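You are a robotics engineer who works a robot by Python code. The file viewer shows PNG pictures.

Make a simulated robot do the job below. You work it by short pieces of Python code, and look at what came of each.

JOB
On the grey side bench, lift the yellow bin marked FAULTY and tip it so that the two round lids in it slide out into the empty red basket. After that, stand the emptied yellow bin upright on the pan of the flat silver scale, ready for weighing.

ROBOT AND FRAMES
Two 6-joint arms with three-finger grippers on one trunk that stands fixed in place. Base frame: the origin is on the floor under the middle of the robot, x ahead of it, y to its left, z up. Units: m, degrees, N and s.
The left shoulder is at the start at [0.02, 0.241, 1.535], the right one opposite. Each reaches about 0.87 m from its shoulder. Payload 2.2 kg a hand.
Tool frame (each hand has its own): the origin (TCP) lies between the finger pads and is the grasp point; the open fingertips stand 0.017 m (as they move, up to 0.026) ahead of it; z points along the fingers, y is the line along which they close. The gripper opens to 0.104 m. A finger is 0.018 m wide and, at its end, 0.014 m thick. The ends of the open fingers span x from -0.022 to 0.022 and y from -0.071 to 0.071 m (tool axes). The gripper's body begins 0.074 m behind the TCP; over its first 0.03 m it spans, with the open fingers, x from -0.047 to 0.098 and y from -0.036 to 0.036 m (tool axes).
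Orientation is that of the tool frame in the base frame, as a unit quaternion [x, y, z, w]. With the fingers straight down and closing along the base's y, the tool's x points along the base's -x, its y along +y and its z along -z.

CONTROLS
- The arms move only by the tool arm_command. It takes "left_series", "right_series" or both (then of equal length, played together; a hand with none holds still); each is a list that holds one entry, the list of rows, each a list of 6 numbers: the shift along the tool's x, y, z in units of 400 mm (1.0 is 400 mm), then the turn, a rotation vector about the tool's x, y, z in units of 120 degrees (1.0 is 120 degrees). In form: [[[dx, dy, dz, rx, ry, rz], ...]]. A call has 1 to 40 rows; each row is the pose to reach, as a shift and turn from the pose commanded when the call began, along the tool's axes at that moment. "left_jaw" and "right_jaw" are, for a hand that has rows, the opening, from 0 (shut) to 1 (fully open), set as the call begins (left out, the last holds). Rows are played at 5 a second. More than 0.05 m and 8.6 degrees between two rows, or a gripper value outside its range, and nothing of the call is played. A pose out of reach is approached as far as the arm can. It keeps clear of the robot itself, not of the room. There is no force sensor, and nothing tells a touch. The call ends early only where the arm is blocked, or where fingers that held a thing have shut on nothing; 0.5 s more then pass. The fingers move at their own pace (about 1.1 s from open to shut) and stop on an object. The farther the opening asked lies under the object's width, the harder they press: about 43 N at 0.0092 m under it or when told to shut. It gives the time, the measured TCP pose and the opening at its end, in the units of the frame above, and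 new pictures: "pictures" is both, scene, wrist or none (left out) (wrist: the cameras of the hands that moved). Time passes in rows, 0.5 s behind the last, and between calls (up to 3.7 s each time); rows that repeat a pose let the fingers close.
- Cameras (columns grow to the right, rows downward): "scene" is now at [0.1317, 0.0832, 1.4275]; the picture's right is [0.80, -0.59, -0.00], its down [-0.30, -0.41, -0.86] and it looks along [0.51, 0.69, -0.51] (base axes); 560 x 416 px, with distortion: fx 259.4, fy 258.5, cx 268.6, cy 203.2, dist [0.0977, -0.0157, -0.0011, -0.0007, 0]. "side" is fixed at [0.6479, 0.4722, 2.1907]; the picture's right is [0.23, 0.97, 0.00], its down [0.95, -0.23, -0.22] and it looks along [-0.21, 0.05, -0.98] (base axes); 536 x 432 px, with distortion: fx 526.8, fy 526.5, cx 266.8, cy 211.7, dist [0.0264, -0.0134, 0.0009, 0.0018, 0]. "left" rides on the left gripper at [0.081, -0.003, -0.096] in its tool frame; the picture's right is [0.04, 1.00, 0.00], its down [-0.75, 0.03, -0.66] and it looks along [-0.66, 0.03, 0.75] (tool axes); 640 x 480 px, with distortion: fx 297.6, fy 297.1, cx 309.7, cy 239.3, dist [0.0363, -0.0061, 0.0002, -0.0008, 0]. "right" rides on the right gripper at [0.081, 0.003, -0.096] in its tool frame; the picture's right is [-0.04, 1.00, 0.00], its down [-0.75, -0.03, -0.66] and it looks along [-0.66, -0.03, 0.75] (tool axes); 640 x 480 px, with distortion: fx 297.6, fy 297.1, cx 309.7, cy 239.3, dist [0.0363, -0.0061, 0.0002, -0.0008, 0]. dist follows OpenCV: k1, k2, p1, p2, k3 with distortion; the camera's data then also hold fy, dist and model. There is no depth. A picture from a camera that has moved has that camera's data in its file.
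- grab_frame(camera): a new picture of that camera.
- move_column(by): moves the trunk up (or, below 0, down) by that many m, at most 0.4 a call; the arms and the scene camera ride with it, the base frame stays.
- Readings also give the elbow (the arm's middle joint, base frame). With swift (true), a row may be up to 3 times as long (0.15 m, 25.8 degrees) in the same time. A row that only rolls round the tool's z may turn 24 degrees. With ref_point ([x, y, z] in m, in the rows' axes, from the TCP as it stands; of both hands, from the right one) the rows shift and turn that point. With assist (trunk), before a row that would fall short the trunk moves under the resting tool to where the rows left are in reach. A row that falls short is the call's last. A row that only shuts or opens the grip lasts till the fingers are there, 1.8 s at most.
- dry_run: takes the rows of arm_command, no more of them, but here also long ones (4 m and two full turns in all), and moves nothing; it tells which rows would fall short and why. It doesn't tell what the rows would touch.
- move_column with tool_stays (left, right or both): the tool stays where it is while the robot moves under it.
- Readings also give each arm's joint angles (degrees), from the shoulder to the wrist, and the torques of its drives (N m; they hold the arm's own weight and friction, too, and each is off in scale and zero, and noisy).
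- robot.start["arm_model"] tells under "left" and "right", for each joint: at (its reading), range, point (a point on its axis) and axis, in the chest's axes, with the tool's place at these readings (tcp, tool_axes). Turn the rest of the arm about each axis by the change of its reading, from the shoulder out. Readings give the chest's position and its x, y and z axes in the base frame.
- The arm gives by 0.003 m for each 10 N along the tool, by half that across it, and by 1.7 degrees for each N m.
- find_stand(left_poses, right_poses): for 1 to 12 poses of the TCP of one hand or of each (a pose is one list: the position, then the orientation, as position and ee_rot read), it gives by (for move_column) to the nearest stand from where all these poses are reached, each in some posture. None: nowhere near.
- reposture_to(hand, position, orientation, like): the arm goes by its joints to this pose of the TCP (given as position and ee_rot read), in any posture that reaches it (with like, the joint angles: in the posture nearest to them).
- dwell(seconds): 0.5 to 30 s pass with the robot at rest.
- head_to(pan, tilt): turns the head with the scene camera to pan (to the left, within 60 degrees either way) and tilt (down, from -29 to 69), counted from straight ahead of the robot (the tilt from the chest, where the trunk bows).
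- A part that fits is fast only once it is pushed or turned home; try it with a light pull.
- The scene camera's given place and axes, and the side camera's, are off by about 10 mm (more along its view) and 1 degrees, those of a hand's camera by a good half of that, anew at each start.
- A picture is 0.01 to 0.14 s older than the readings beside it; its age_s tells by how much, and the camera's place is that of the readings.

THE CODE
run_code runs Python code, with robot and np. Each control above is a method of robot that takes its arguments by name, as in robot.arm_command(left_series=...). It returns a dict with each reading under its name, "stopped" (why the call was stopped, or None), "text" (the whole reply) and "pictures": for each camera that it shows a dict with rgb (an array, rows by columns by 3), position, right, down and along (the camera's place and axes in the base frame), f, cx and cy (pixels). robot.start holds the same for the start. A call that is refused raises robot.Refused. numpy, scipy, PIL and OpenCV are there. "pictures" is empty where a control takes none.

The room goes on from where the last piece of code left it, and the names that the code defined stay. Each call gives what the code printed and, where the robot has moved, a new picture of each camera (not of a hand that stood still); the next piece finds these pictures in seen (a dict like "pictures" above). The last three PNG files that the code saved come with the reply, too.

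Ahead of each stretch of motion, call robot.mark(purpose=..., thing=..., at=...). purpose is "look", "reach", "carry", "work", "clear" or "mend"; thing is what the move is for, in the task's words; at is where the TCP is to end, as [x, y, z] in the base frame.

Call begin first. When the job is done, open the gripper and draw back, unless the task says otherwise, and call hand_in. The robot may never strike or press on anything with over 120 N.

Request:
begin()

```text
The code runs in /workdir/runs/start0.
clock: 0.0
left_position: [0.3597, 0.5161, 1.2788]
left_ee_rot: [0.0, 1.0, 0.0, 0.0]
left_opening: 0.1038
left_joint angles: [-4.3, 86.1, 0.0, 107.8, 85.0, -87.1, 17.8]
left_joint torques: [7.98, 15.04, 0.86, 0.43, 0.11, -0.23, 0.11]
left_elbow: [0.0494, 0.5845, 1.5112]
right_position: [0.5152, -0.2407, 1.1175]
right_ee_rot: [0.0, 1.0, 0.0, 0.001]
right_opening: 0.1037
right_joint angles: [27.9, 0.0, 0.0, 82.7, 0.0, -110.6, 0.0]
right_joint torques: [19.98, -1.4, -1.98, 7.72, -0.09, -0.29, -0.18]
right_elbow: [0.2058, -0.2436, 1.2449]
trunk travel left (down, up): [-0.727, 0.015]
chest position: [-0.0001, 0.0002, 1.5353]
chest axes: [[1.0, 0.0, -0.0001], [0.0, 1.0, -0.0002], [0.0001, 0.0002, 1.0]]
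head pan, tilt: [53.6, 30.8]
at 0 s; pictures: scene, right, left, side
```

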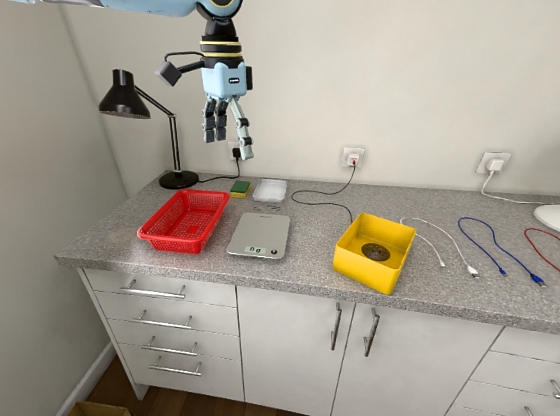

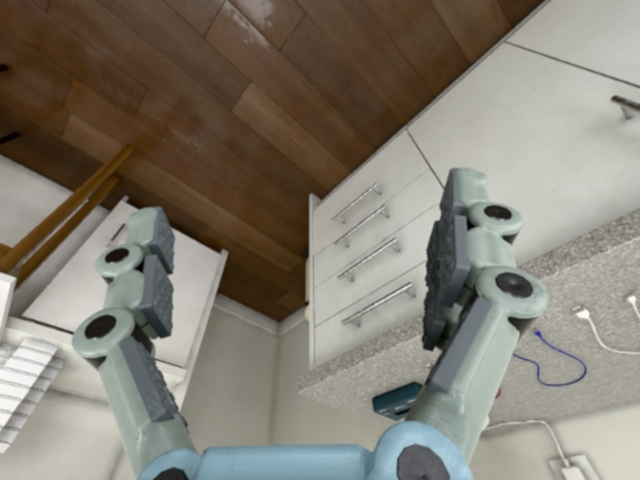

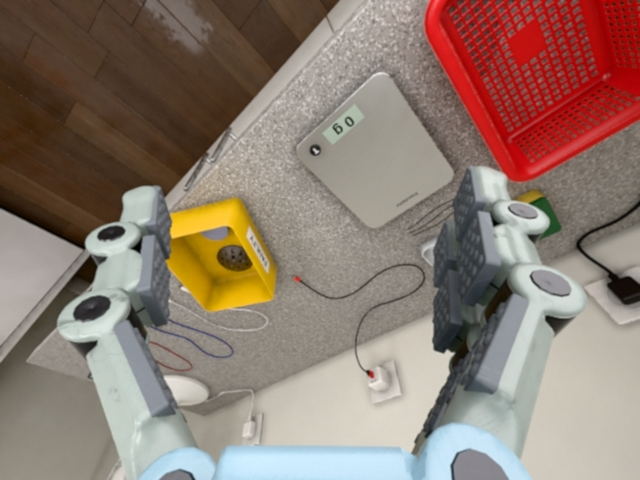

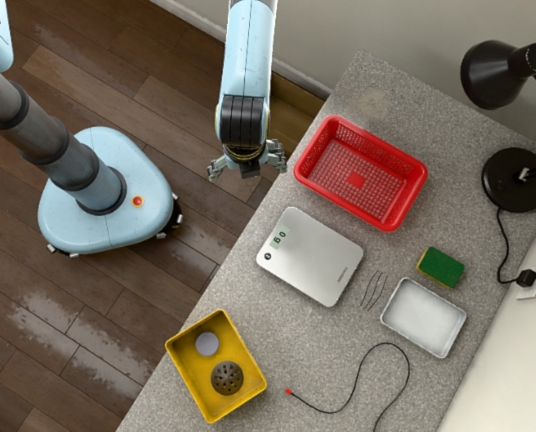

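```python
import numpy as np, cv2
from PIL import Image
S=robot.start
print(S.keys())
for k,v in S['pictures'].items():
    print(k,{a:b for a,b in v.items() if a!='rgb'})
print(S['arm_model'])
def up(img,box,s,name):
    x0,y0,x1,y1=box
    im=Image.fromarray(img).crop(box).resize(((x1-x0)*s,(y1-y0)*s),Image.BICUBIC); im.save(name)
P=S['pictures']
up(P['side']['rgb'],(150,290,290,432),7,'a.png')
up(P['scene']['rgb'],(320,200,430,305),9,'b.png')
up(P['left']['rgb'],(150,180,300,330),7,'c.png')
```

```text
dict_keys(['stopped', 'text', 'clock', 'left_position', 'left_ee_rot', 'left_opening', 'left_joint angles', 'left_joint torques', 'left_elbow', 'right_position', 'right_ee_rot', 'right_opening', 'right_joint angles', 'right_joint torques', 'right_elbow', 'trunk travel left (down, up)', 'chest position', 'chest axes', 'head pan, tilt', 'pictures', 'arm_model'])
scene {'position': array([0.1317, 0.0832, 1.4275]), 'right': array([ 8.046e-01, -5.938e-01, -1.000e-04]), 'down': array([-0.3045, -0.4124, -0.8586]), 'along': array([ 0.5098,  0.6909, -0.5126]), 'f': 259.4, 'cx': 268.6, 'cy': 203.2, 'fy': 258.5, 'dist': array([ 0.0977, -0.0157, -0.0011, -0.0007,  0.    ]), 'model': 'radial', 'age_s': 0.031}
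right {'position': array([ 0.4348, -0.2372,  1.2138]), 'right': array([ 4.190e-02,  9.991e-01, -2.000e-04]), 'down': array([ 0.7546, -0.0315,  0.6555]), 'along': array([ 0.6548, -0.0277, -0.7552]), 'f': 297.6, 'cx': 309.7, 'cy': 239.3, 'fy': 297.1, 'dist': array([ 0.0363, -0.0061,  0.0002, -0.0008,  0.    ]), 'model': 'radial', 'age_s': 0.048}
left {'position': array([0.2777, 0.5124, 1.3753]), 'right': array([-0.0412,  0.9991, -0.001 ]), 'down': array([0.7538, 0.0318, 0.6564]), 'along': array([ 0.6559,  0.0263, -0.7544]), 'f': 297.6, 'cx': 309.7, 'cy': 239.3, 'fy': 297.1, 'dist': array([ 0.0363, -0.0061,  0.0002, -0.0008,  0.    ]), 'model': 'radial', 'age_s': 0.04}
side {'position': array([0.6479, 0.4722, 2.1907]), 'right': array([0.2341, 0.9722, 0.    ]), 'down': array([ 0.9488, -0.2285, -0.2182]), 'along': array([-0.2121,  0.0511, -0.9759]), 'f': 526.8, 'cx': 266.8, 'cy': 211.7, 'fy': 526.5, 'dist': array([ 0.0264, -0.0134,  0.0009,  0.0018,  0.    ]), 'model': 'radial', 'age_s': 0.03}
{'left': {'at': [-4.25, 86.13, 0.0, 107.8, 85.03, -87.15, 17.77], 'range': [[-66.0, 170.0], [-23.0, 147.0], [0.0, 0.0], [2.0, 144.0], [-164.0, 164.0], [-115.0, 115.0], [-172.0, 172.0]], 'point': [[0.0195, 0.1699, 0.0003], [0.0195, 0.2409, 0.0003], [0.019, 0.3436, -0.0066], [0.0481, 0.5833, -0.025], [0.1537, 0.5813, -0.0327], [0.3586, 0.5156, -0.0434], [0.3586, 0.5156, -0.0984]], 'axis': [[0.0, -1.0, -0.0002], [0.9973, 0.0, -0.0739], [0.0, 0.0, 0.0], [-0.0737, -0.0673, -0.995], [-0.951, 0.305, 0.0498], [-0.3054, -0.9522, -0.0001], [0.0, -0.0001, 1.0]], 'slides': [False, False, False, False, False, False, False], 'tcp': [0.3585, 0.5156, -0.2556], 'tool_axes': [[-1.0, 0.0001, 0.0], [0.0001, 1.0, 0.0001], [0.0, 0.0001, -1.0]]}, 'right': {'at': [27.93, 0.0, 0.0, 82.67, 0.0, -110.62, 0.0], 'range':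 [[-66.0, 170.0], [-23.0, 147.0], [0.0, 0.0], [2.0, 144.0], [-164.0, 164.0], [-115.0, 115.0], [-172.0, 172.0]], 'point': [[0.0195, -0.1705, 0.0002], [0.0195, -0.2415, 0.0002], [0.0678, -0.2415, -0.0907], [0.2072, -0.2414, -0.2887], [0.3128, -0.2414, -0.2815], [0.5145, -0.2414, -0.2056], [0.5145, -0.2414, -0.2606]], 'axis': [[0.0, -1.0, -0.0002], [-0.8833, 0.0001, -0.4687], [0.0, 0.0, 0.0], [0.0, -1.0, -0.0002], [0.9359, -0.0001, 0.3522], [0.0, -1.0, -0.0002], [0.0001, 0.0002, -1.0]], 'slides': [False, False, False, False, False, False, False], 'tcp': [0.5145, -0.2414, -0.4177], 'tool_axes': [[-1.0, 0.0, -0.0001], [0.0, 1.0, 0.0002], [0.0001, 0.0002, -1.0]]}}
at 0 s; pictures: a.png, b.png, c.png
```

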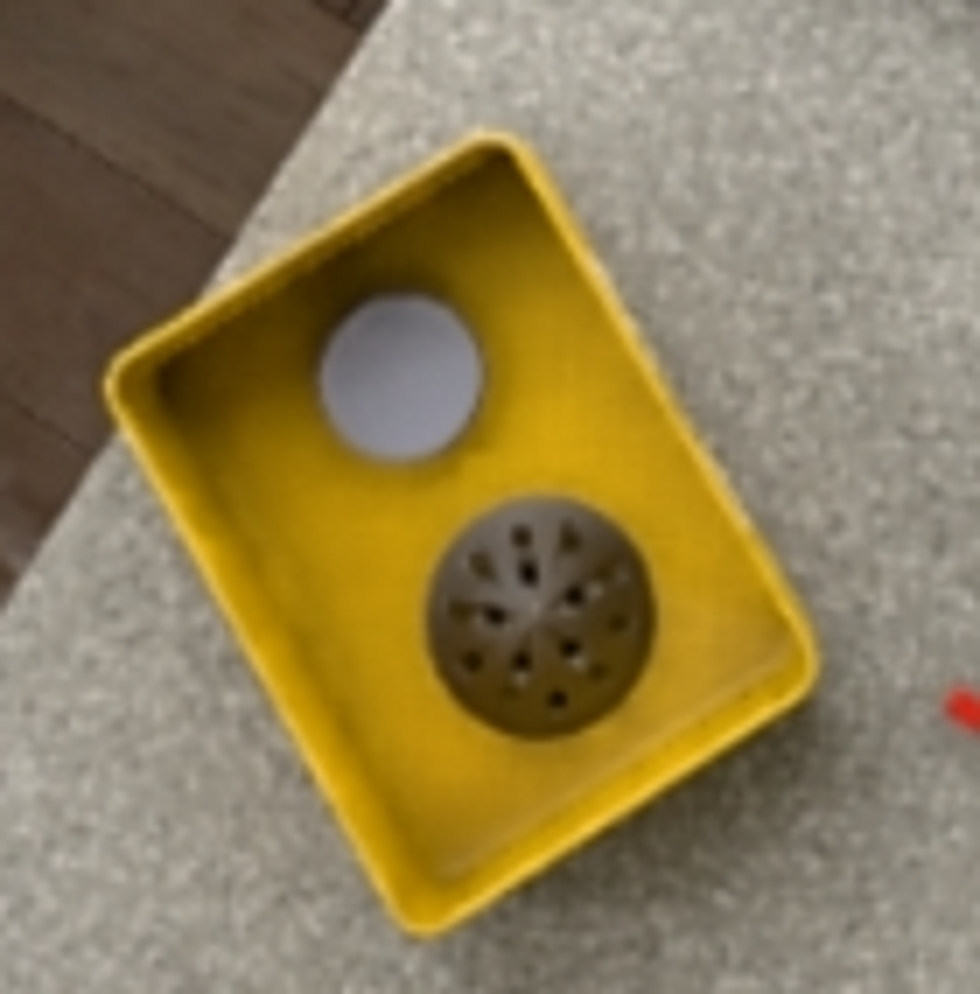

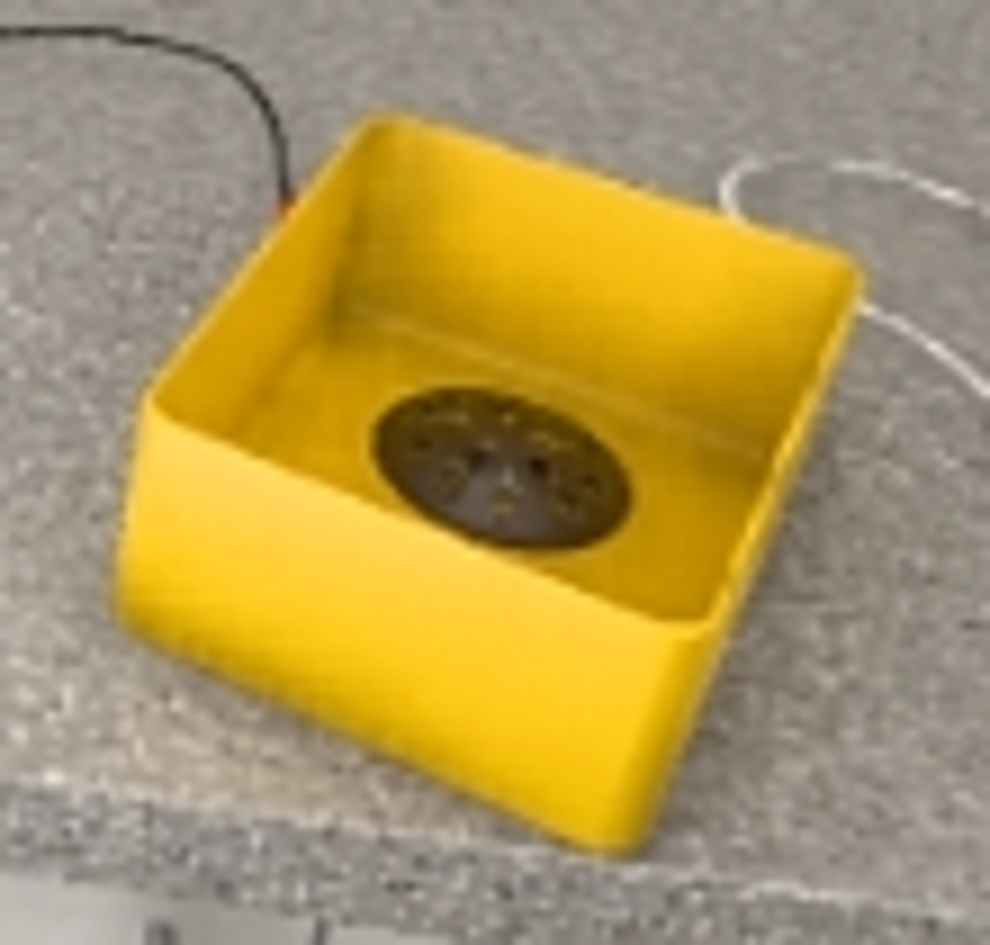

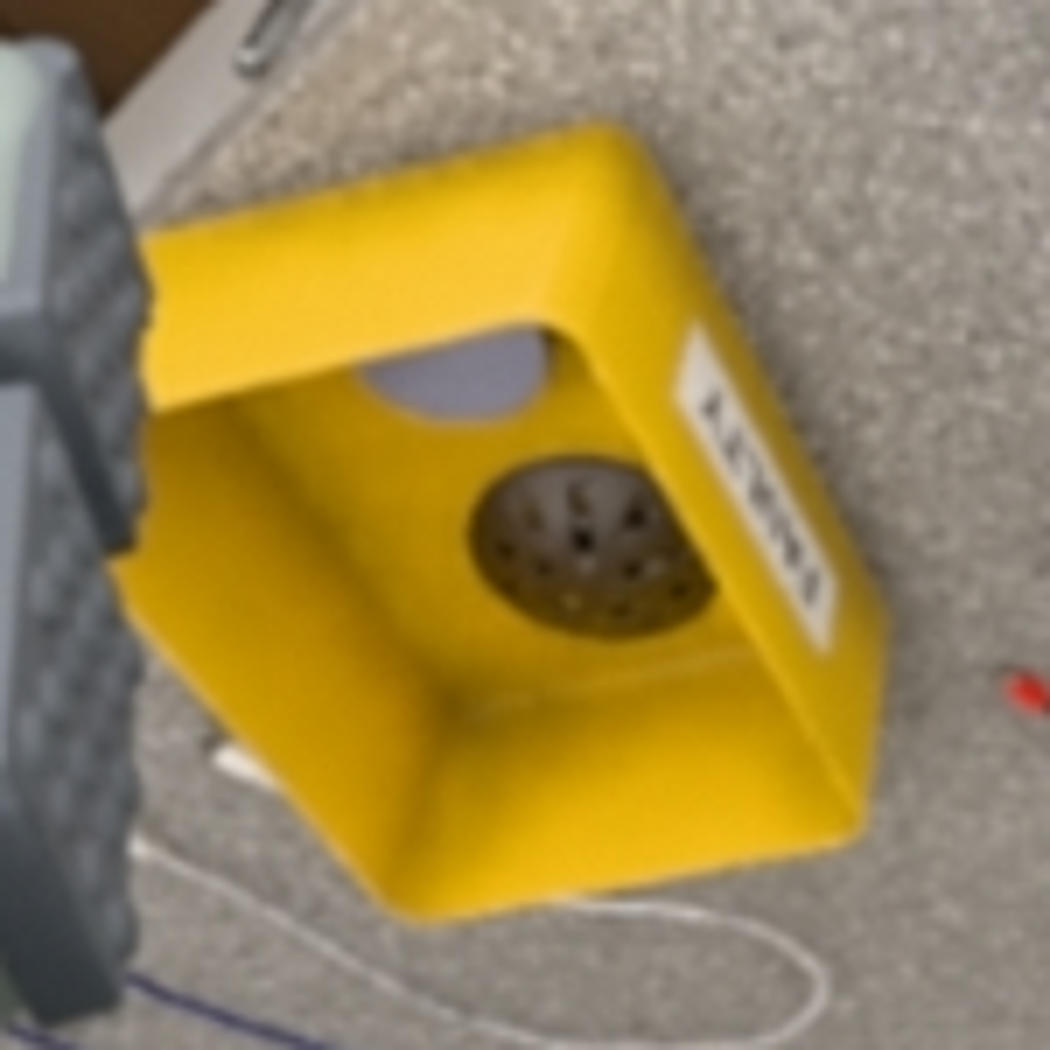

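```python
up(P['side']['rgb'],(245,100,445,320),5,'a.png')
up(P['scene']['rgb'],(125,170,305,270),6,'b.png')
up(P['left']['rgb'],(280,0,640,240),3,'c.png')
```

```text
at 0 s; pictures: a.png, b.png, c.png
```

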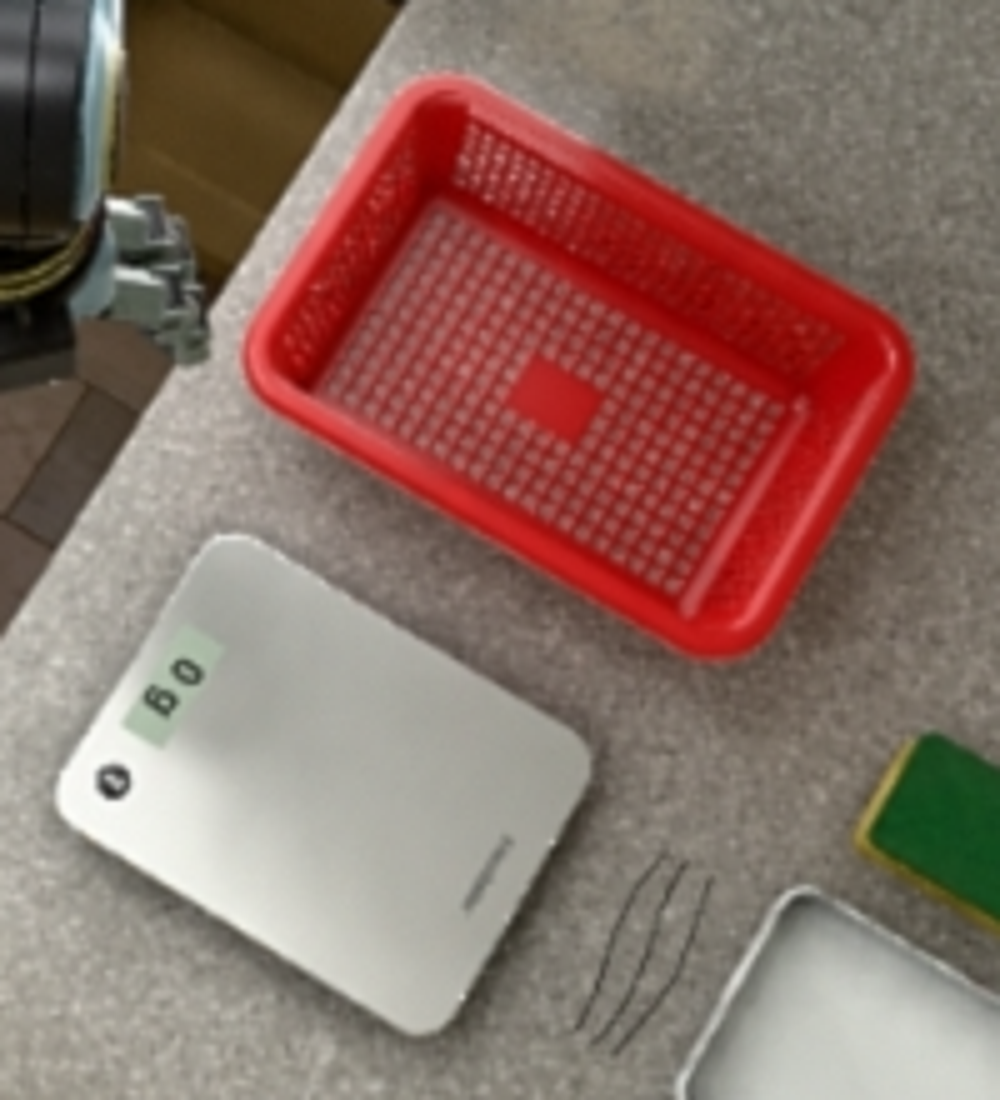

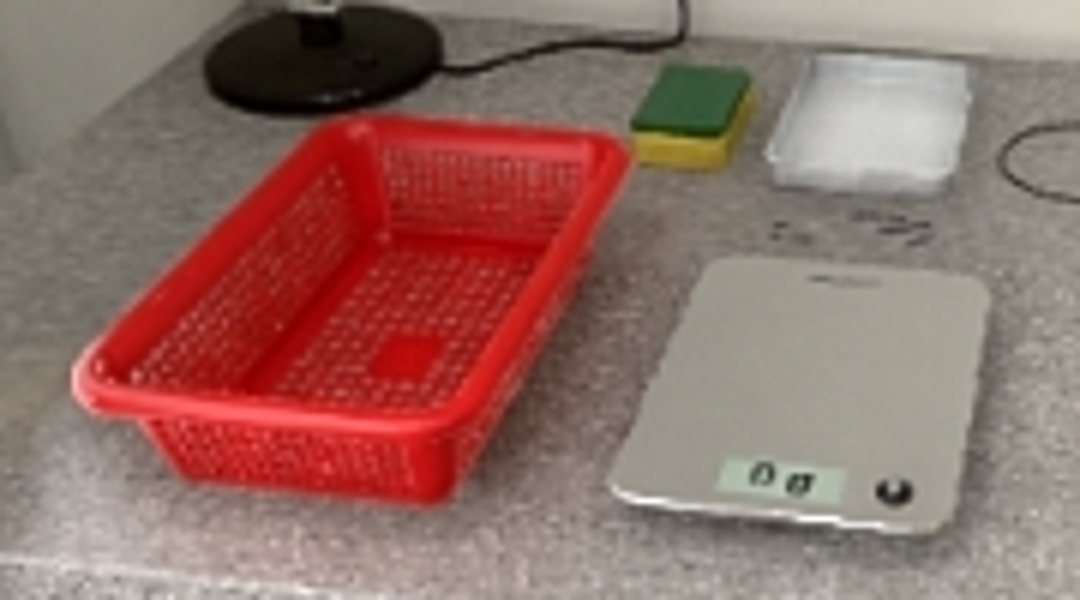

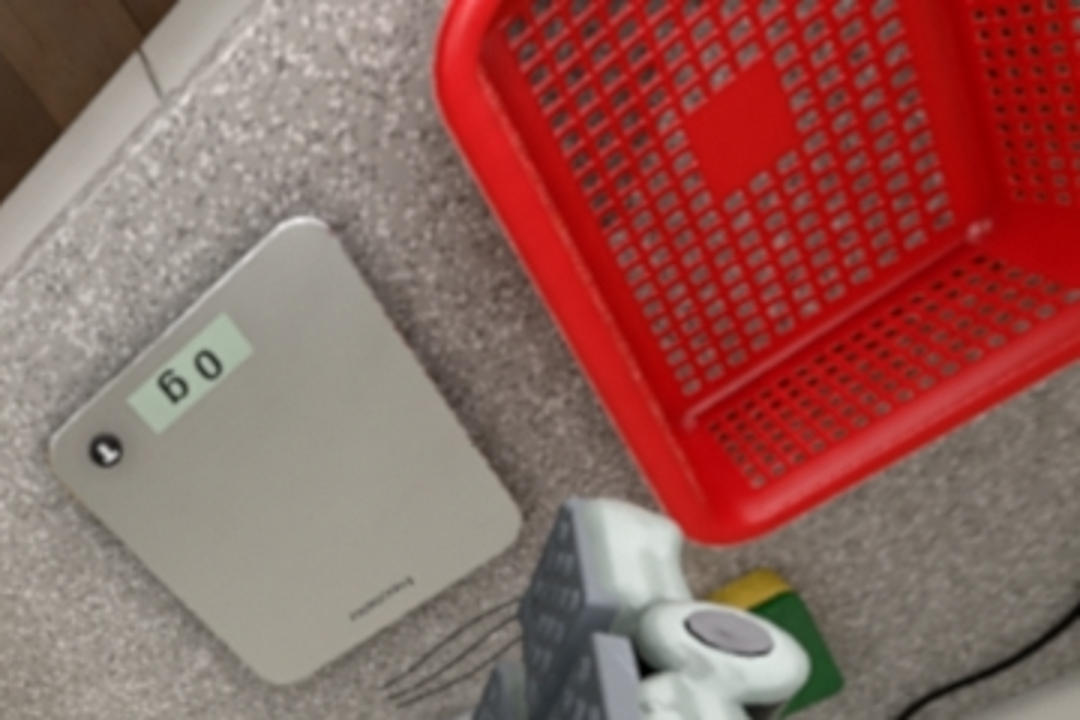

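```python
from scipy.spatial.transform import Rotation as Rot
from scipy.optimize import least_squares
def cam(v):
    R=np.array([v['right'],v['down'],v['along']]).T
    u,_,vt=np.linalg.svd(R); R=u@vt
    return dict(p=np.array(v['position']),R=R,K=np.array([[v['f'],0,v['cx']],[0,v['fy'],v['cy']],[0,0,1.]]),d=np.array(v['dist']))
def proj(c,X):
    X=np.atleast_2d(X).astype(float); Y=(X-c['p'])@c['R']
    return cv2.projectPoints(Y,np.zeros(3),np.zeros(3),c['K'],c['d'])[0].reshape(-1,2)
def ray(c,uv):
    n=cv2.undistortPoints(np.array(uv,float).reshape(1,1,2),c['K'],c['d']).ravel()
    d=c['R']@np.array([n[0],n[1],1]); return d/np.linalg.norm(d)
def onz(c,uv,z):
    d=ray(c,uv); return c['p']+d*(z-c['p'][2])/d[2]
def tri(cs,uvs):
    A=np.zeros((3,3));b=np.zeros(3)
    for c,uv in zip(cs,uvs):
        d=ray(c,uv);M=np.eye(3)-np.outer(d,d);A+=M;b+=M@c['p']
    return np.linalg.solve(A,b)
C0={k:cam(v) for k,v in P.items()}
def px(b,X,Y): return (b[0]+X/b[2]-0.5,b[1]+Y/b[2]-0.5)
s1,c1,l1=(245,100,5),(125,170,6),(280,0,3)
s2,c2,l2=(150,290,7),(320,200,9),(150,180,7)
obs={
'tare':dict(side=px(s1,113,781),scene=px(c1,894,491),left=px(l1,106,451)),
'd_nl':dict(side=px(s1,190,624),scene=px(c1,715,491),left=px(l1,224,312)),
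'd_fl':dict(side=px(s1,224,648),scene=px(c1,727,458),left=px(l1,254,349)),
'd_fr':dict(side=px(s1,161,749),scene=px(c1,843,470),left=px(l1,158,434)),
'd_nr':dict(side=px(s1,122,724),scene=px(c1,838,507),left=px(l1,127,399)),
'bsq':dict(side=px(s1,556,399),scene=px(c1,408,357),left=px(l1,741,130)),
'logo':dict(side=px(s1,489,874),scene=px(c1,845,281),left=px(l1,381,599)),
'A':dict(side=px(s2,505,138),scene=px(c2,152,402),left=px(l2,557,322)),
'B':dict(side=px(s2,112,378),scene=px(c2,700,628)),
'C':dict(side=px(s2,418,931),scene=px(c2,857,264),left=px(l2,410,917)),
'D':dict(side=px(s2,814,678),scene=px(c2,380,120),left=px(l2,858,833)),
'lid':dict(side=px(s2,541,617),scene=px(c2,503,467),left=px(l2,600,545)),
'plug':dict(side=px(s2,968,710),left=px(l2,1030,692)),
'sponge':dict(side=px(s1,925,735),scene=px(c1,633,127),left=px(l1,790,592)),
}
del obs['sponge']
X0={k:tri([C0[c] for c in o],list(o.values())) for k,o in obs.items()}
for k,o in obs.items(): print(k,X0[k].round(4),[ (proj(C0[c],X0[k])[0]-o[c]).round(1) for c in o])
names=['side','scene','left']
def adj(c,x):
    c=dict(c); c['p']=c['p']+x[:3]; c['R']=Rot.from_rotvec(x[3:]).as_matrix()@c['R']; return c
keys=list(obs)
def res(x):
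    r=[]
    Cs={n:adj(C0[n],x[6*i:6*i+6]) for i,n in enumerate(names)}
    for i,n in enumerate(names):
        f=0.55 if n=='left' else 1
        r+=list(x[6*i:6*i+3]/(0.007*f)); r+=list(x[6*i+3:6*i+6]/np.radians(0.6*f))
    for j,k in enumerate(keys):
        X=x[18+3*j:21+3*j]
        for c,uv in obs[k].items(): r+=list((proj(Cs[c],X)[0]-uv)/0.5)
    return np.array(r)
sol=least_squares(res,np.r_[np.zeros(18),np.concatenate([X0[k] for k in keys])])
C1={n:adj(C0[n],sol.x[6*i:6*i+6]) for i,n in enumerate(names)}
print(sol.cost, sol.x[:18].reshape(3,6).round(4))
X1={k:sol.x[18+3*j:21+3*j] for j,k in enumerate(keys)}
for k,o in obs.items(): print(k,X1[k].round(4),[ (proj(C1[c],X1[k])[0]-o[c]).round(1) for c in o])
```

```text
tare [0.4771 0.5221 0.9346] [array([ 3.3, -2.1]), array([1.2, 0.4]), array([-3.9,  0.3])]
d_nl [0.4098 0.5749 0.9321] [array([ 2.4, -2.3]), array([0.8, 0.5]), array([-3.8,  1.7])]
d_fl [0.4254 0.5894 0.9346] [array([ 3. , -2.5]), array([0.7, 0.5]), array([-5. ,  1.8])]
d_fr [0.4668 0.5482 0.9348] [array([ 3.2, -2.3]), array([1.4, 0.3]), array([-3.9,  0.3])]
d_nr [0.451  0.5319 0.9317] [array([ 2.8, -1.9]), array([1. , 0.4]), array([-3.7,  0.5])]
bsq [0.338  0.7796 0.9226] [array([ 1.6, -2.6]), array([-0.6, -0.1]), array([-8.7,  5.6])]
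logo [0.5623 0.6849 0.9337] [array([ 3. , -1.9]), array([ 0.1, -0.1]), array([-5.1,  0.4])]
A [0.5794 0.3919 0.9989] [array([ 2.9, -1.7]), array([2.2, 0.2]), array([-2. , -0.8])]
B [0.6215 0.2553 0.9986] [array([ 2.4, -2.1]), array([3.5, 0.7])]
C [0.8054 0.3166 0.9983] [array([ 3.8, -1. ]), array([ 2.4, -1.1]), array([-2.4, -2.3])]
D [0.7617 0.4508 0.9971] [array([ 3.8, -1.6]), array([ 2.1, -1.1]), array([-2.6, -2.5])]
lid [0.7302 0.3659 0.9176] [array([ 3.7, -1.3]), array([ 2. , -0.2]), array([-2.5, -1.2])]
plug [0.7919 0.495  0.9209] [array([ 3.6, -0.8]), array([-3.6, -0.2])]
9.763277792586441 [[-0.0041  0.0037 -0.001   0.0077  0.0039  0.004 ]
 [-0.0014 -0.0044  0.0053  0.0025 -0.0067  0.0121]
 [ 0.0016  0.0002 -0.0013  0.0003  0.0024 -0.0057]]
tare [0.4723 0.5266 0.9432] [array([ 0.4, -0.1]), array([ 0.1, -0.1]), array([-0.3, -0.1])]
d_nl [0.4057 0.5786 0.9397] [array([-0.5,  0.1]), array([0.1, 0.1]), array([0.3, 0. ])]
d_fl [0.421  0.5938 0.9417] [array([ 0.4, -0.3]), array([-0.1,  0.1]), array([-0.2,  0.1])]
d_fr [0.4623 0.5523 0.9434] [array([ 0.3, -0.2]), array([ 0.5, -0.1]), array([-0.1, -0.2])]
d_nr [0.4465 0.5361 0.9404] [array([-0. ,  0.2]), array([ 0. , -0.2]), array([-0. , -0.2])]
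bsq [0.3337 0.7851 0.9254] [array([-0.3,  0.2]), array([-0.4,  0.2]), array([0.1, 0.2])]
logo [0.556  0.6881 0.9424] [array([-0.1,  0.1]), array([-0.3,  0. ]), array([0. , 0.1])]
A [0.573  0.3973 1.0075] [array([-0.4, -0.2]), array([0. , 0.2]), array([0.3, 0.2])]
B [0.617  0.2637 1.0071] [array([-0.1,  0.1]), array([-0.1, -0. ])]
C [0.7959 0.3233 1.0075] [array([0. , 0.1]), array([-0.1, -0.1]), array([-0.1, -0.1])]
D [0.7529 0.4556 1.0069] [array([ 0. , -0.2]), array([ 0.6, -0.4]), array([ 0.2, -0.3])]
lid [0.7217 0.3721 0.9278] [array([0.1, 0. ]), array([-0.2,  0.3]), array([-0.2,  0.2])]
plug [0.7815 0.5008 0.9284] [array([ 0.1, -0. ]), array([-0.1, -0. ])]
at 0 s; pictures: none, as the robot has not moved
```

```python
def ortho(c,img,z,xr,yr,res=0.0005,name='o.png',grid=0.05):
    xs=np.arange(xr[0],xr[1],res); ys=np.arange(yr[1],yr[0],-res)
    XX,YY=np.meshgrid(xs,ys)
    uv=proj(c,np.c_[XX.ravel(),YY.ravel(),np.full(XX.size,z)]).astype(np.float32)
    o=cv2.remap(img,uv[:,0].reshape(XX.shape),uv[:,1].reshape(XX.shape),cv2.INTER_CUBIC)
    o2=o.copy()
    for x in np.arange(np.ceil(xr[0]/grid)*grid,xr[1],grid):
        i=int(round((x-xr[0])/res)); cv2.line(o2,(i,0),(i,o.shape[0]),(0,255,255),1); cv2.putText(o2,'%.2f'%x,(i+2,12),0,0.45,(0,0,255),1)
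    for y in np.arange(np.ceil(yr[0]/grid)*grid,yr[1],grid):
        i=int(round((yr[1]-y)/res)); cv2.line(o2,(0,i),(o.shape[1],i),(0,255,255),1); cv2.putText(o2,'%.2f'%y,(2,i-2),0,0.45,(0,0,255),1)
    Image.fromarray(cv2.addWeighted(o,0.4,o2,0.6,0)).save(name); return o
_=ortho(C1['side'],P['side']['rgb'],1.007,(0.52,0.85),(0.2,0.53),1/3000,'a.png')
_=ortho(C1['side'],P['side']['rgb'],0.942,(0.3,0.7),(0.42,0.82),0.0004,'b.png')
# basket rim corners
for nm,a,b in [('NL',(430,85),(80,385)),('NR',(250,375),(455,425)),('FR',(730,652),(625,145)),('FL',(908,345),(335,120))]:
    X=tri([C1['side'],C1['scene']],[px(s1,*a),px(c1,*b)]); print(nm,X.round(3))
print(tri([C1['side'],C1['left']],[px(s1,730,655),px(l1,718,545)]))
_=ortho(C1['side'],P['side']['rgb'],0.995,(0.1,0.6),(0.55,1.05),0.0005,'c.png')
```

```text
NL [0.183 0.752 0.995]
NR [0.305 0.631 0.992]
FR [0.487 0.813 0.998]
FL [0.363 0.937 0.998]
[0.48679856 0.81454937 0.9967474 ]
at 0 s; pictures: a.png, b.png, c.png
```

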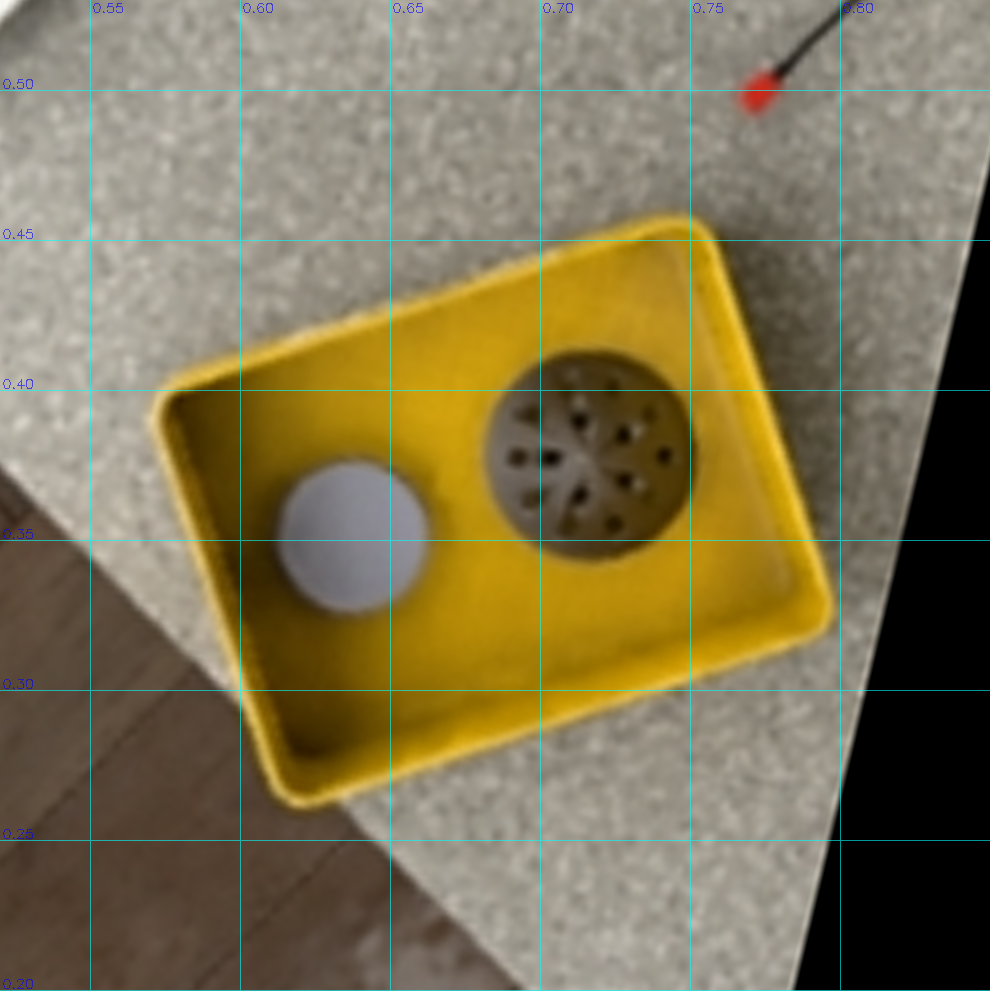

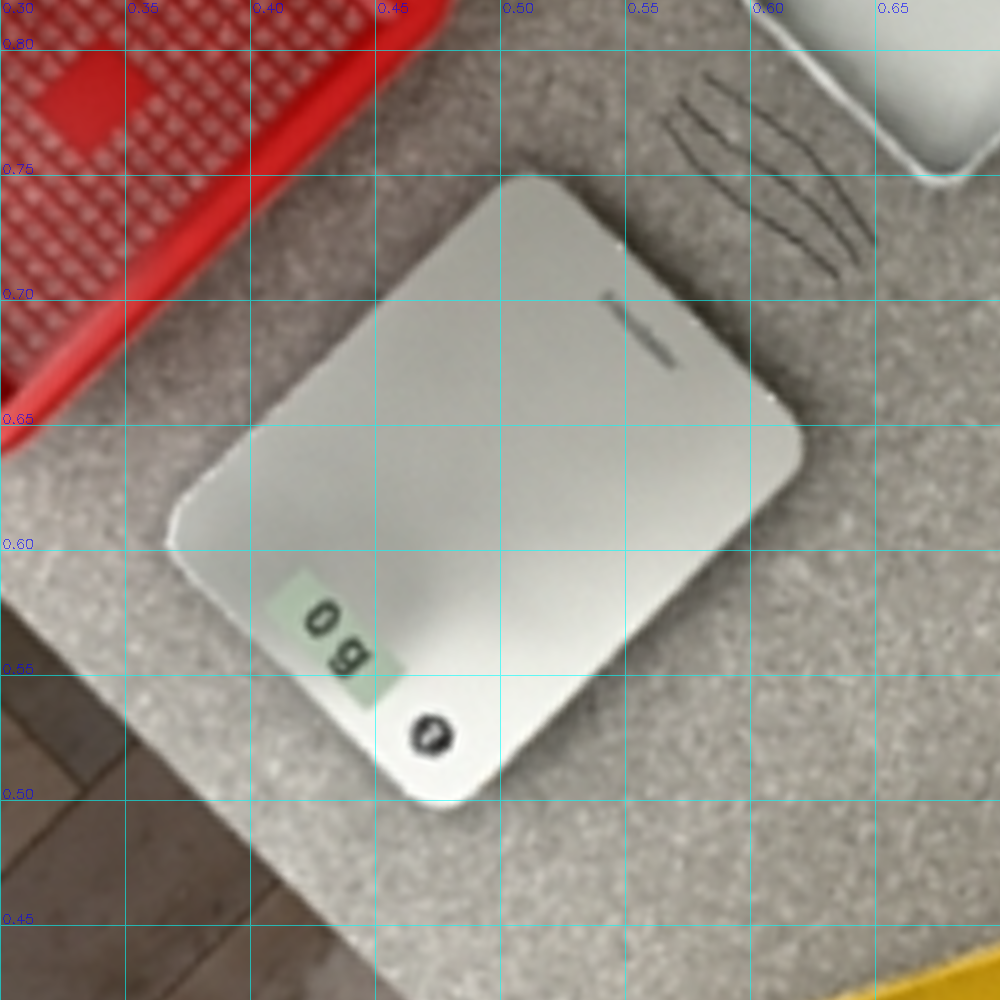

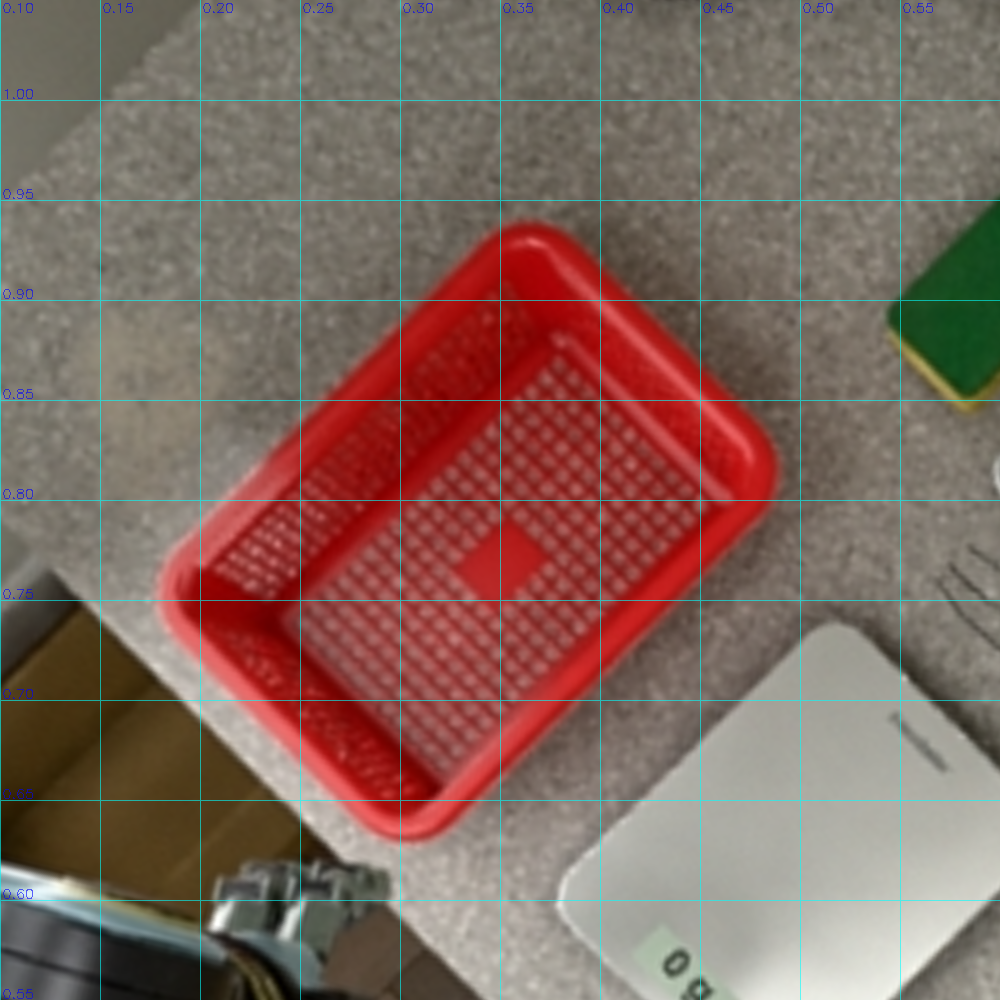

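```python
M=S['arm_model']['left']
q0=np.array(M['at']); rng=np.array(M['range']); pts=np.array(M['point']); axs=np.array(M['axis']); tcp0=np.array(M['tcp']); TA=np.array(M['tool_axes']).T
act=[0,1,3,4,5,6]
def rod(a,t):
    a=a/np.linalg.norm(a);K=np.array([[0,-a[2],a[1]],[a[2],0,-a[0]],[-a[1],a[0],0]]);return np.eye(3)+np.sin(t)*K+(1-np.cos(t))*K@K
def fk(q,cz=1.5353):
    R=np.eye(3);t=np.array([0,0,cz]);J={};A={}
    for i in act:
        J[i]=R@pts[i]+t; A[i]=R@axs[i]
        Ri=rod(axs[i],np.radians(q[i]-q0[i]))
        t=t+R@(pts[i]-Ri@pts[i]);R=R@Ri
    return R@tcp0+t,R@TA,J,A
def ik(p,R,q,cz=1.5353,n=40):
    q=np.array(q,float)
    for _ in range(n):
        pp,RR,J,A=fk(q,cz)
        e=np.r_[p-pp,0.2*cv2.Rodrigues(R@RR.T)[0].ravel()]
        if np.linalg.norm(e)<1e-4:break
        Jm=np.array([np.r_[np.cross(A[i],pp-J[i]),0.2*A[i]] for i in act]).T
        dq=np.linalg.solve(Jm.T@Jm+1e-5*np.eye(6),Jm.T@e)
        dq*=min(1,0.3/np.abs(dq).max())
        q[act]+=np.degrees(dq);q=np.clip(q,rng[:,0],rng[:,1])
    return q,np.linalg.norm(e)
print(fk(np.array(S['left_joint angles']))[:2])
print('lamp head',tri([C1['side'],C1['scene']],[(490,75),(124,110)]), 'top',tri([C1['side'],C1['scene']],[(522,60),(123,71)]))
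print('lamp base',onz(C1['side'],(514,180),0.94),onz(C1['scene'],(179,178),0.94))
for uv in [(357,50),(290,170),(200,305),(118,430)]: print('edge',onz(C1['side'],uv,0.922))
for uv in [(440,430),(490,330)]: print('back',onz(C1['side'],uv,0.922))
up(P['scene']['rgb'],(80,0,280,200),5,'a.png')
up(P['side']['rgb'],(180,0,320,200),5,'b.png')
print(robot.find_stand(left_poses=[[0.777,0.391,0.985,0,1,0,0]])['text'])
print(robot.find_stand(left_poses=[[0.592,0.329,0.985,0,1,0,0]])['text'])
```

```text
(array([0.35847597, 0.51552857, 1.27926067]), array([[-9.99999903e-01, -4.36454169e-04,  1.18010356e-04],
       [-4.36476669e-04,  9.99999897e-01, -1.90704529e-04],
       [-1.17937108e-04, -1.90756019e-04, -9.99999980e-01]]))
lamp head [0.2709281  1.00978585 1.2613703 ] top [0.29738469 1.01373564 1.36227572]
lamp base [0.42750718 1.15967125 0.94      ] [0.4267987  1.16295839 0.94      ]
edge [-0.01103616  0.88476155  0.922     ]
edge [0.27123494 0.63251791 0.922     ]
edge [0.54710992 0.34462402 0.922     ]
edge [0.77441446 0.11051389 0.922     ]
back [0.94013294 0.81281361 0.922     ]
back [0.7580708  0.99320624 0.922     ]
by: None
by: -0.2
at 0 s; pictures: scene, side, a.png, b.png
```

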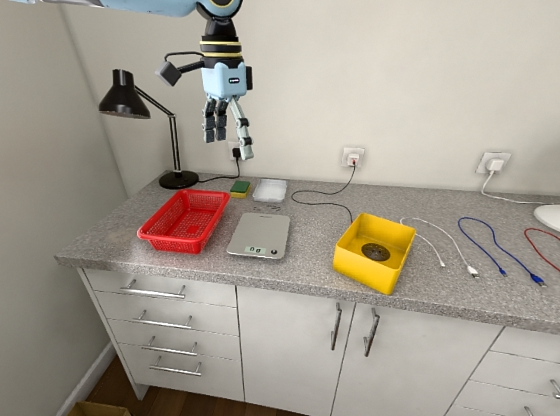

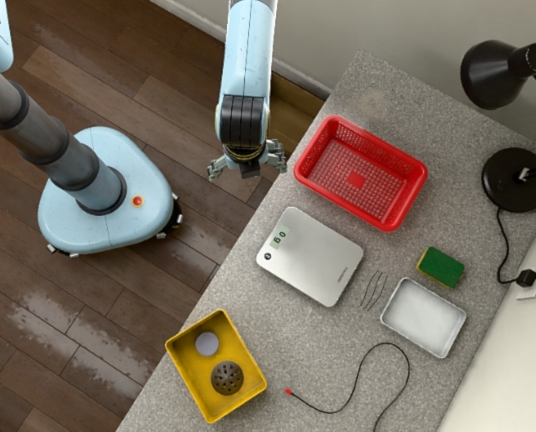

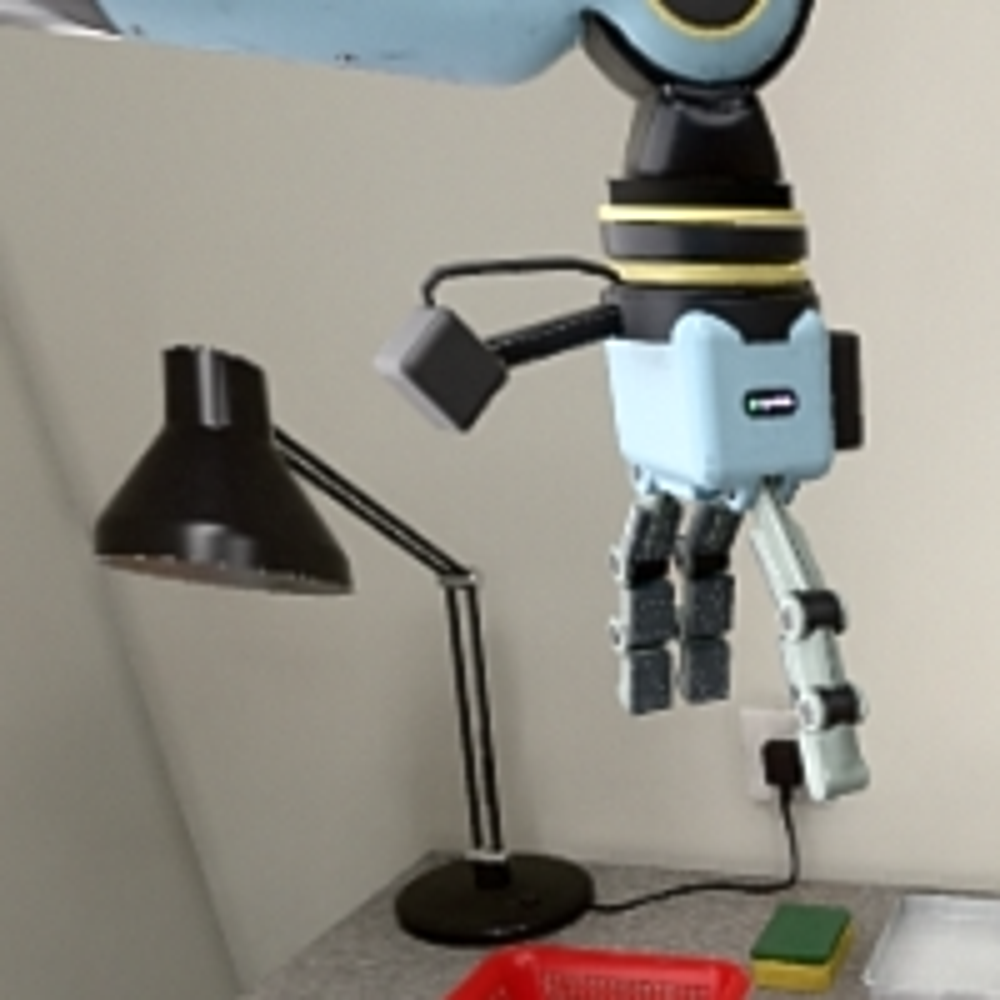

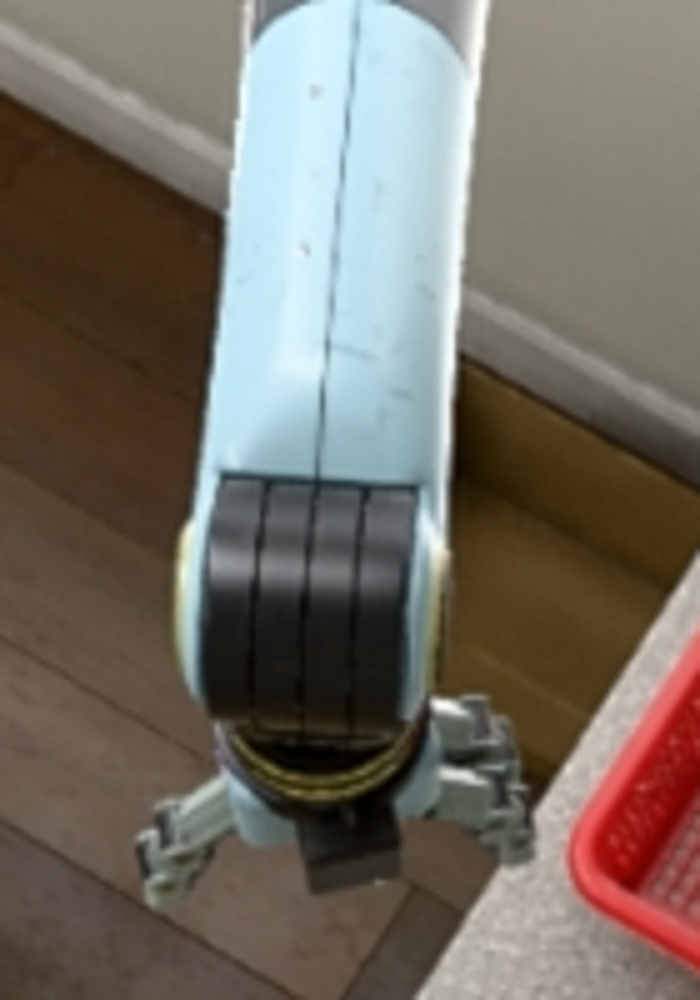

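```python
Rz=lambda a:Rot.from_euler('z',a,degrees=True).as_matrix()
Rx=lambda a:Rot.from_euler('x',a,degrees=True).as_matrix()
Ry=lambda a:Rot.from_euler('y',a,degrees=True).as_matrix()
ZB=0.922; HA,HB,HH=0.098,0.074,0.085
bin_p=np.array([0.6843,0.3597,ZB]); bin_R=Rz(18.4)
BK=np.array([0.334,0.785]); SC=np.array([0.4944,0.624])
def grasp(sg,al,s,depth=0.025):
    # sg=+1 pour to +v
    a=np.radians(al)
    z=np.array([0,sg*np.sin(a),-np.cos(a)]); x=np.array([0,-sg*np.cos(a),-np.sin(a)])
    return np.array([-HA+0.0015,-sg*s,HH-depth]),np.array([x,np.cross(z,x),z]).T
def tool(bp,bR,g): return bp+bR@g[0],bR@g[1]
def pourpose(sg,th,yaw,lipxy,lipz):
    R=Rz(yaw)@Rx(-sg*th); lip=np.array([0,sg*HB,HH])
    return np.r_[lipxy,lipz]-R@lip,R
def interp(a,b,n):
    rv=Rot.from_matrix(b[1]@a[1].T).as_rotvec()
    return [(a[0]+(b[0]-a[0])*t,Rot.from_rotvec(rv*t).as_matrix()@a[1]) for t in np.linspace(0,1,n+1)[1:]]
qs=np.array(S['left_joint angles'])
def trial(sg,al,s,dz,yaw=45,verbose=True):
    cz=1.5353+dz; g=grasp(sg,al,s)
    v=Rz(yaw)[:2,1]*sg
    K=[('start',fk(qs,cz)[:2]),('pre',tool(bin_p+[0,0,0.08],bin_R,g)),('grasp',tool(bin_p,bin_R,g)),('lift',tool(bin_p+[0,0,0.1],bin_R,g))]
    for th in (0,30,60,90,110,130):
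        K.append(('p%d'%th,tool(*pourpose(sg,th,yaw,BK-0.025*v,1.02+max(0,HH*np.cos(np.radians(th)))),g)))
    K.append(('b60',K[-4][1]))
    K.append(('place',tool(np.r_[SC+0.025*0.707,0.942],Rz(45),g)))
    q=qs.copy();out=[]
    for (n0,a),(n1,b) in zip(K[:-1],K[1:]):
        em=0
        for p,R in interp(a,b,6):
            q,e=ik(p,R,q,cz);em=max(em,e)
        J=fk(q,cz)[2]
        out.append((n1,q[act].round(0),round(em,4),J[5].round(2),J[3].round(2)))
    print('--- sg',sg,'al',al,'s',s,'dz',dz,'yaw',yaw,'maxerr',[ (o[0],o[2]) for o in out if o[2]>0.001])
    if verbose:
        for o in out: print(*o)
for sg in (1,-1):
    for dz in (0,-0.1,-0.2,-0.3):
        trial(sg,35,0.0,dz,verbose=dz in(-0.2,))
```

```text
--- sg 1 al 35 s 0.0 dz 0 yaw 45 maxerr [('pre', np.float64(0.0189)), ('grasp', np.float64(0.0563)), ('lift', np.float64(0.048)), ('p90', np.float64(0.0115)), ('p110', np.float64(0.1296)), ('p130', np.float64(0.1765)), ('b60', np.float64(1.0214)), ('place', np.float64(1.0517))]
--- sg 1 al 35 s 0.0 dz -0.1 yaw 45 maxerr [('pre', np.float64(0.0346)), ('grasp', np.float64(0.0223)), ('lift', np.float64(1.4273)), ('p0', np.float64(1.3641)), ('p30', np.float64(1.0589)), ('p60', np.float64(1.0491)), ('p90', np.float64(0.4837)), ('p110', np.float64(0.2755)), ('p130', np.float64(0.2344)), ('b60', np.float64(0.2756)), ('place', np.float64(0.7163))]
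--- sg 1 al 35 s 0.0 dz -0.2 yaw 45 maxerr [('pre', np.float64(0.0729)), ('lift', np.float64(0.0155)), ('p0', np.float64(0.1111)), ('p30', np.float64(0.0662)), ('p60', np.float64(0.1252)), ('p90', np.float64(0.1513)), ('p110', np.float64(0.1812)), ('p130', np.float64(0.062)), ('b60', np.float64(0.8735)), ('place', np.float64(0.7992))]
pre [  56.   -3.   52.  -38. -115.   96.] 0.0729 [0.63 0.21 1.24] [0.32 0.22 1.17]
grasp [  53.   -3.   42.  -36. -106.  104.] 0.0 [0.63 0.21 1.16] [0.31 0.23 1.16]
lift [  57.   -3.   53.  -39. -115.   94.] 0.0155 [0.63 0.21 1.26] [0.32 0.22 1.17]
p0 [  22.   55.   88.   20. -115.  115.] 0.1111 [0.42 0.56 1.26] [0.12 0.52 1.16]
p30 [ -9.  96.  89.  93. -85. 135.] 0.0662 [0.37 0.62 1.32] [0.05 0.58 1.37]
p60 [ -1.  87.  78. 106. -78. 121.] 0.1252 [0.35 0.68 1.31] [0.05 0.58 1.32]
p90 [-41.  93.  49. 164. -81.  63.] 0.1513 [0.23 0.82 1.2 ] [0.05 0.58 1.33]
p110 [-35.  83.  36. 164. -99.  61.] 0.1812 [0.13 0.85 1.16] [0.02 0.58 1.28]
p130 [  19.   63.    2.  149. -115.   74.] 0.062 [0.13 0.83 1.05] [0.1  0.55 1.2 ]
b60 [   7.   89.   38. -164. -107.   87.] 0.8735 [0.22 0.85 1.35] [0.05 0.58 1.34]
place [  11.   97.   52. -155. -110.   64.] 0.7992 [0.26 0.8  1.45] [0.04 0.58 1.38]
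--- sg 1 al 35 s 0.0 dz -0.3 yaw 45 maxerr [('pre', np.float64(0.1135)), ('grasp', np.float64(0.0457)), ('lift', np.float64(0.0581)), ('p0', np.float64(0.1739)), ('p30', np.float64(0.1475)), ('p60', np.float64(0.1144)), ('p90', np.float64(0.2083)), ('p110', np.float64(0.2118)), ('p130', np.float64(0.2257)), ('b60', np.float64(0.2081)), ('place', np.float64(0.0667))]
--- sg -1 al 35 s 0.0 dz 0 yaw 45 maxerr [('grasp', np.float64(0.0314)), ('lift', np.float64(1.3381)), ('p0', np.float64(1.1047)), ('p30', np.float64(0.6538)), ('p60', np.float64(0.629)), ('p90', np.float64(0.6888)), ('p110', np.float64(0.7468)), ('p130', np.float64(0.7928)), ('b60', np.float64(0.7715)), ('place', np.float64(0.9464))]
--- sg -1 al 35 s 0.0 dz -0.1 yaw 45 maxerr [('p0', np.float64(0.025)), ('p30', np.float64(0.1079)), ('p60', np.float64(0.1253)), ('p90', np.float64(0.0533)), ('p110', np.float64(0.0081)), ('p130', np.float64(0.0046)), ('b60', np.float64(0.076)), ('place', np.float64(0.2072))]
--- sg -1 al 35 s 0.0 dz -0.2 yaw 45 maxerr [('p0', np.float64(0.1663)), ('p30', np.float64(0.2113)), ('p60', np.float64(0.2107)), ('p90', np.float64(0.1121)), ('p110', np.float64(0.066)), ('p130', np.float64(0.0605)), ('b60', np.float64(0.1349)), ('place', np.float64(0.1073))]
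pre [  44.   25.   68.   55. -105.  -69.] 0.0001 [0.55 0.44 1.24] [0.26 0.38 1.13]
grasp [ 40.  23.  61.  53. -96. -77.] 0.0 [0.55 0.44 1.16] [0.25 0.37 1.11]
lift [  46.   25.   69.   55. -107.  -67.] 0.0 [0.55 0.44 1.26] [0.26 0.39 1.14]
p0 [ -43.   91.   31.  161.  -87. -117.] 0.1663 [0.15 0.87 1.23] [0.04 0.58 1.32]
p30 [-13.  96.  78. 102. -77. -57.] 0.2113 [0.36 0.68 1.31] [0.06 0.58 1.37]
p60 [-18.  99.  87.  85. -90. -45.] 0.2107 [0.37 0.63 1.29] [0.06 0.58 1.38]
p90 [  -6.   77.   86.   33. -115.  -58.] 0.1121 [0.35 0.63 1.22] [0.04 0.58 1.26]
p110 [  10.   54.   81.  -22. -115.  -85.] 0.066 [0.4  0.58 1.15] [0.09 0.52 1.14]
p130 [  15.   42.   70.  -55. -115.  -93.] 0.0605 [0.42 0.56 1.07] [0.11 0.47 1.1 ]
b60 [-23. 101.  87.  88. -86. -43.] 0.1349 [0.37 0.62 1.27] [0.07 0.58 1.39]
place [ -54.  114.   73.  164.  -42. -106.] 0.1073 [0.36 0.67 1.18] [0.15 0.56 1.39]
--- sg -1 al 35 s 0.0 dz -0.3 yaw 45 maxerr [('lift', np.float64(0.0045)), ('p0', np.float64(0.2644)), ('p30', np.float64(0.227)), ('p60', np.float64(0.2012)), ('p90', np.float64(0.1395)), ('p110', np.float64(0.0475)), ('b60', np.float64(0.1573)), ('place', np.float64(0.1149))]
at 0 s; pictures: none, as the robot has not moved
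```

```python
# zero-pose reference
_,R00,J00,A00=fk(np.zeros(7),0); print({k:v.round(4) for k,v in J00.items()},{k:v.round(3) for k,v in A00.items()},R00.round(3),fk(np.zeros(7),0)[0])
```

```text
{0: array([0.0195, 0.1699, 0.0003]), 1: array([0.0195, 0.2409, 0.0003]), 3: array([ 0.05  ,  0.2409, -0.3429]), 4: array([ 0.0195,  0.241 , -0.4443]), 5: array([ 0.0196,  0.241 , -0.6597]), 6: array([ 0.0196,  0.241 , -0.7147])} {0: array([ 0., -1., -0.]), 1: array([ 1., -0.,  0.]), 3: array([ 0., -1., -0.]), 4: array([-0., -0.,  1.]), 5: array([-0., -1., -0.]), 6: array([-0., -0.,  1.])} [[-1. -0.  0.]
 [-0.  1.  0.]
 [-0.  0. -1.]] [ 0.01956642  0.24102778 -0.87194515]
at 0 s; pictures: none, as the robot has not moved
```

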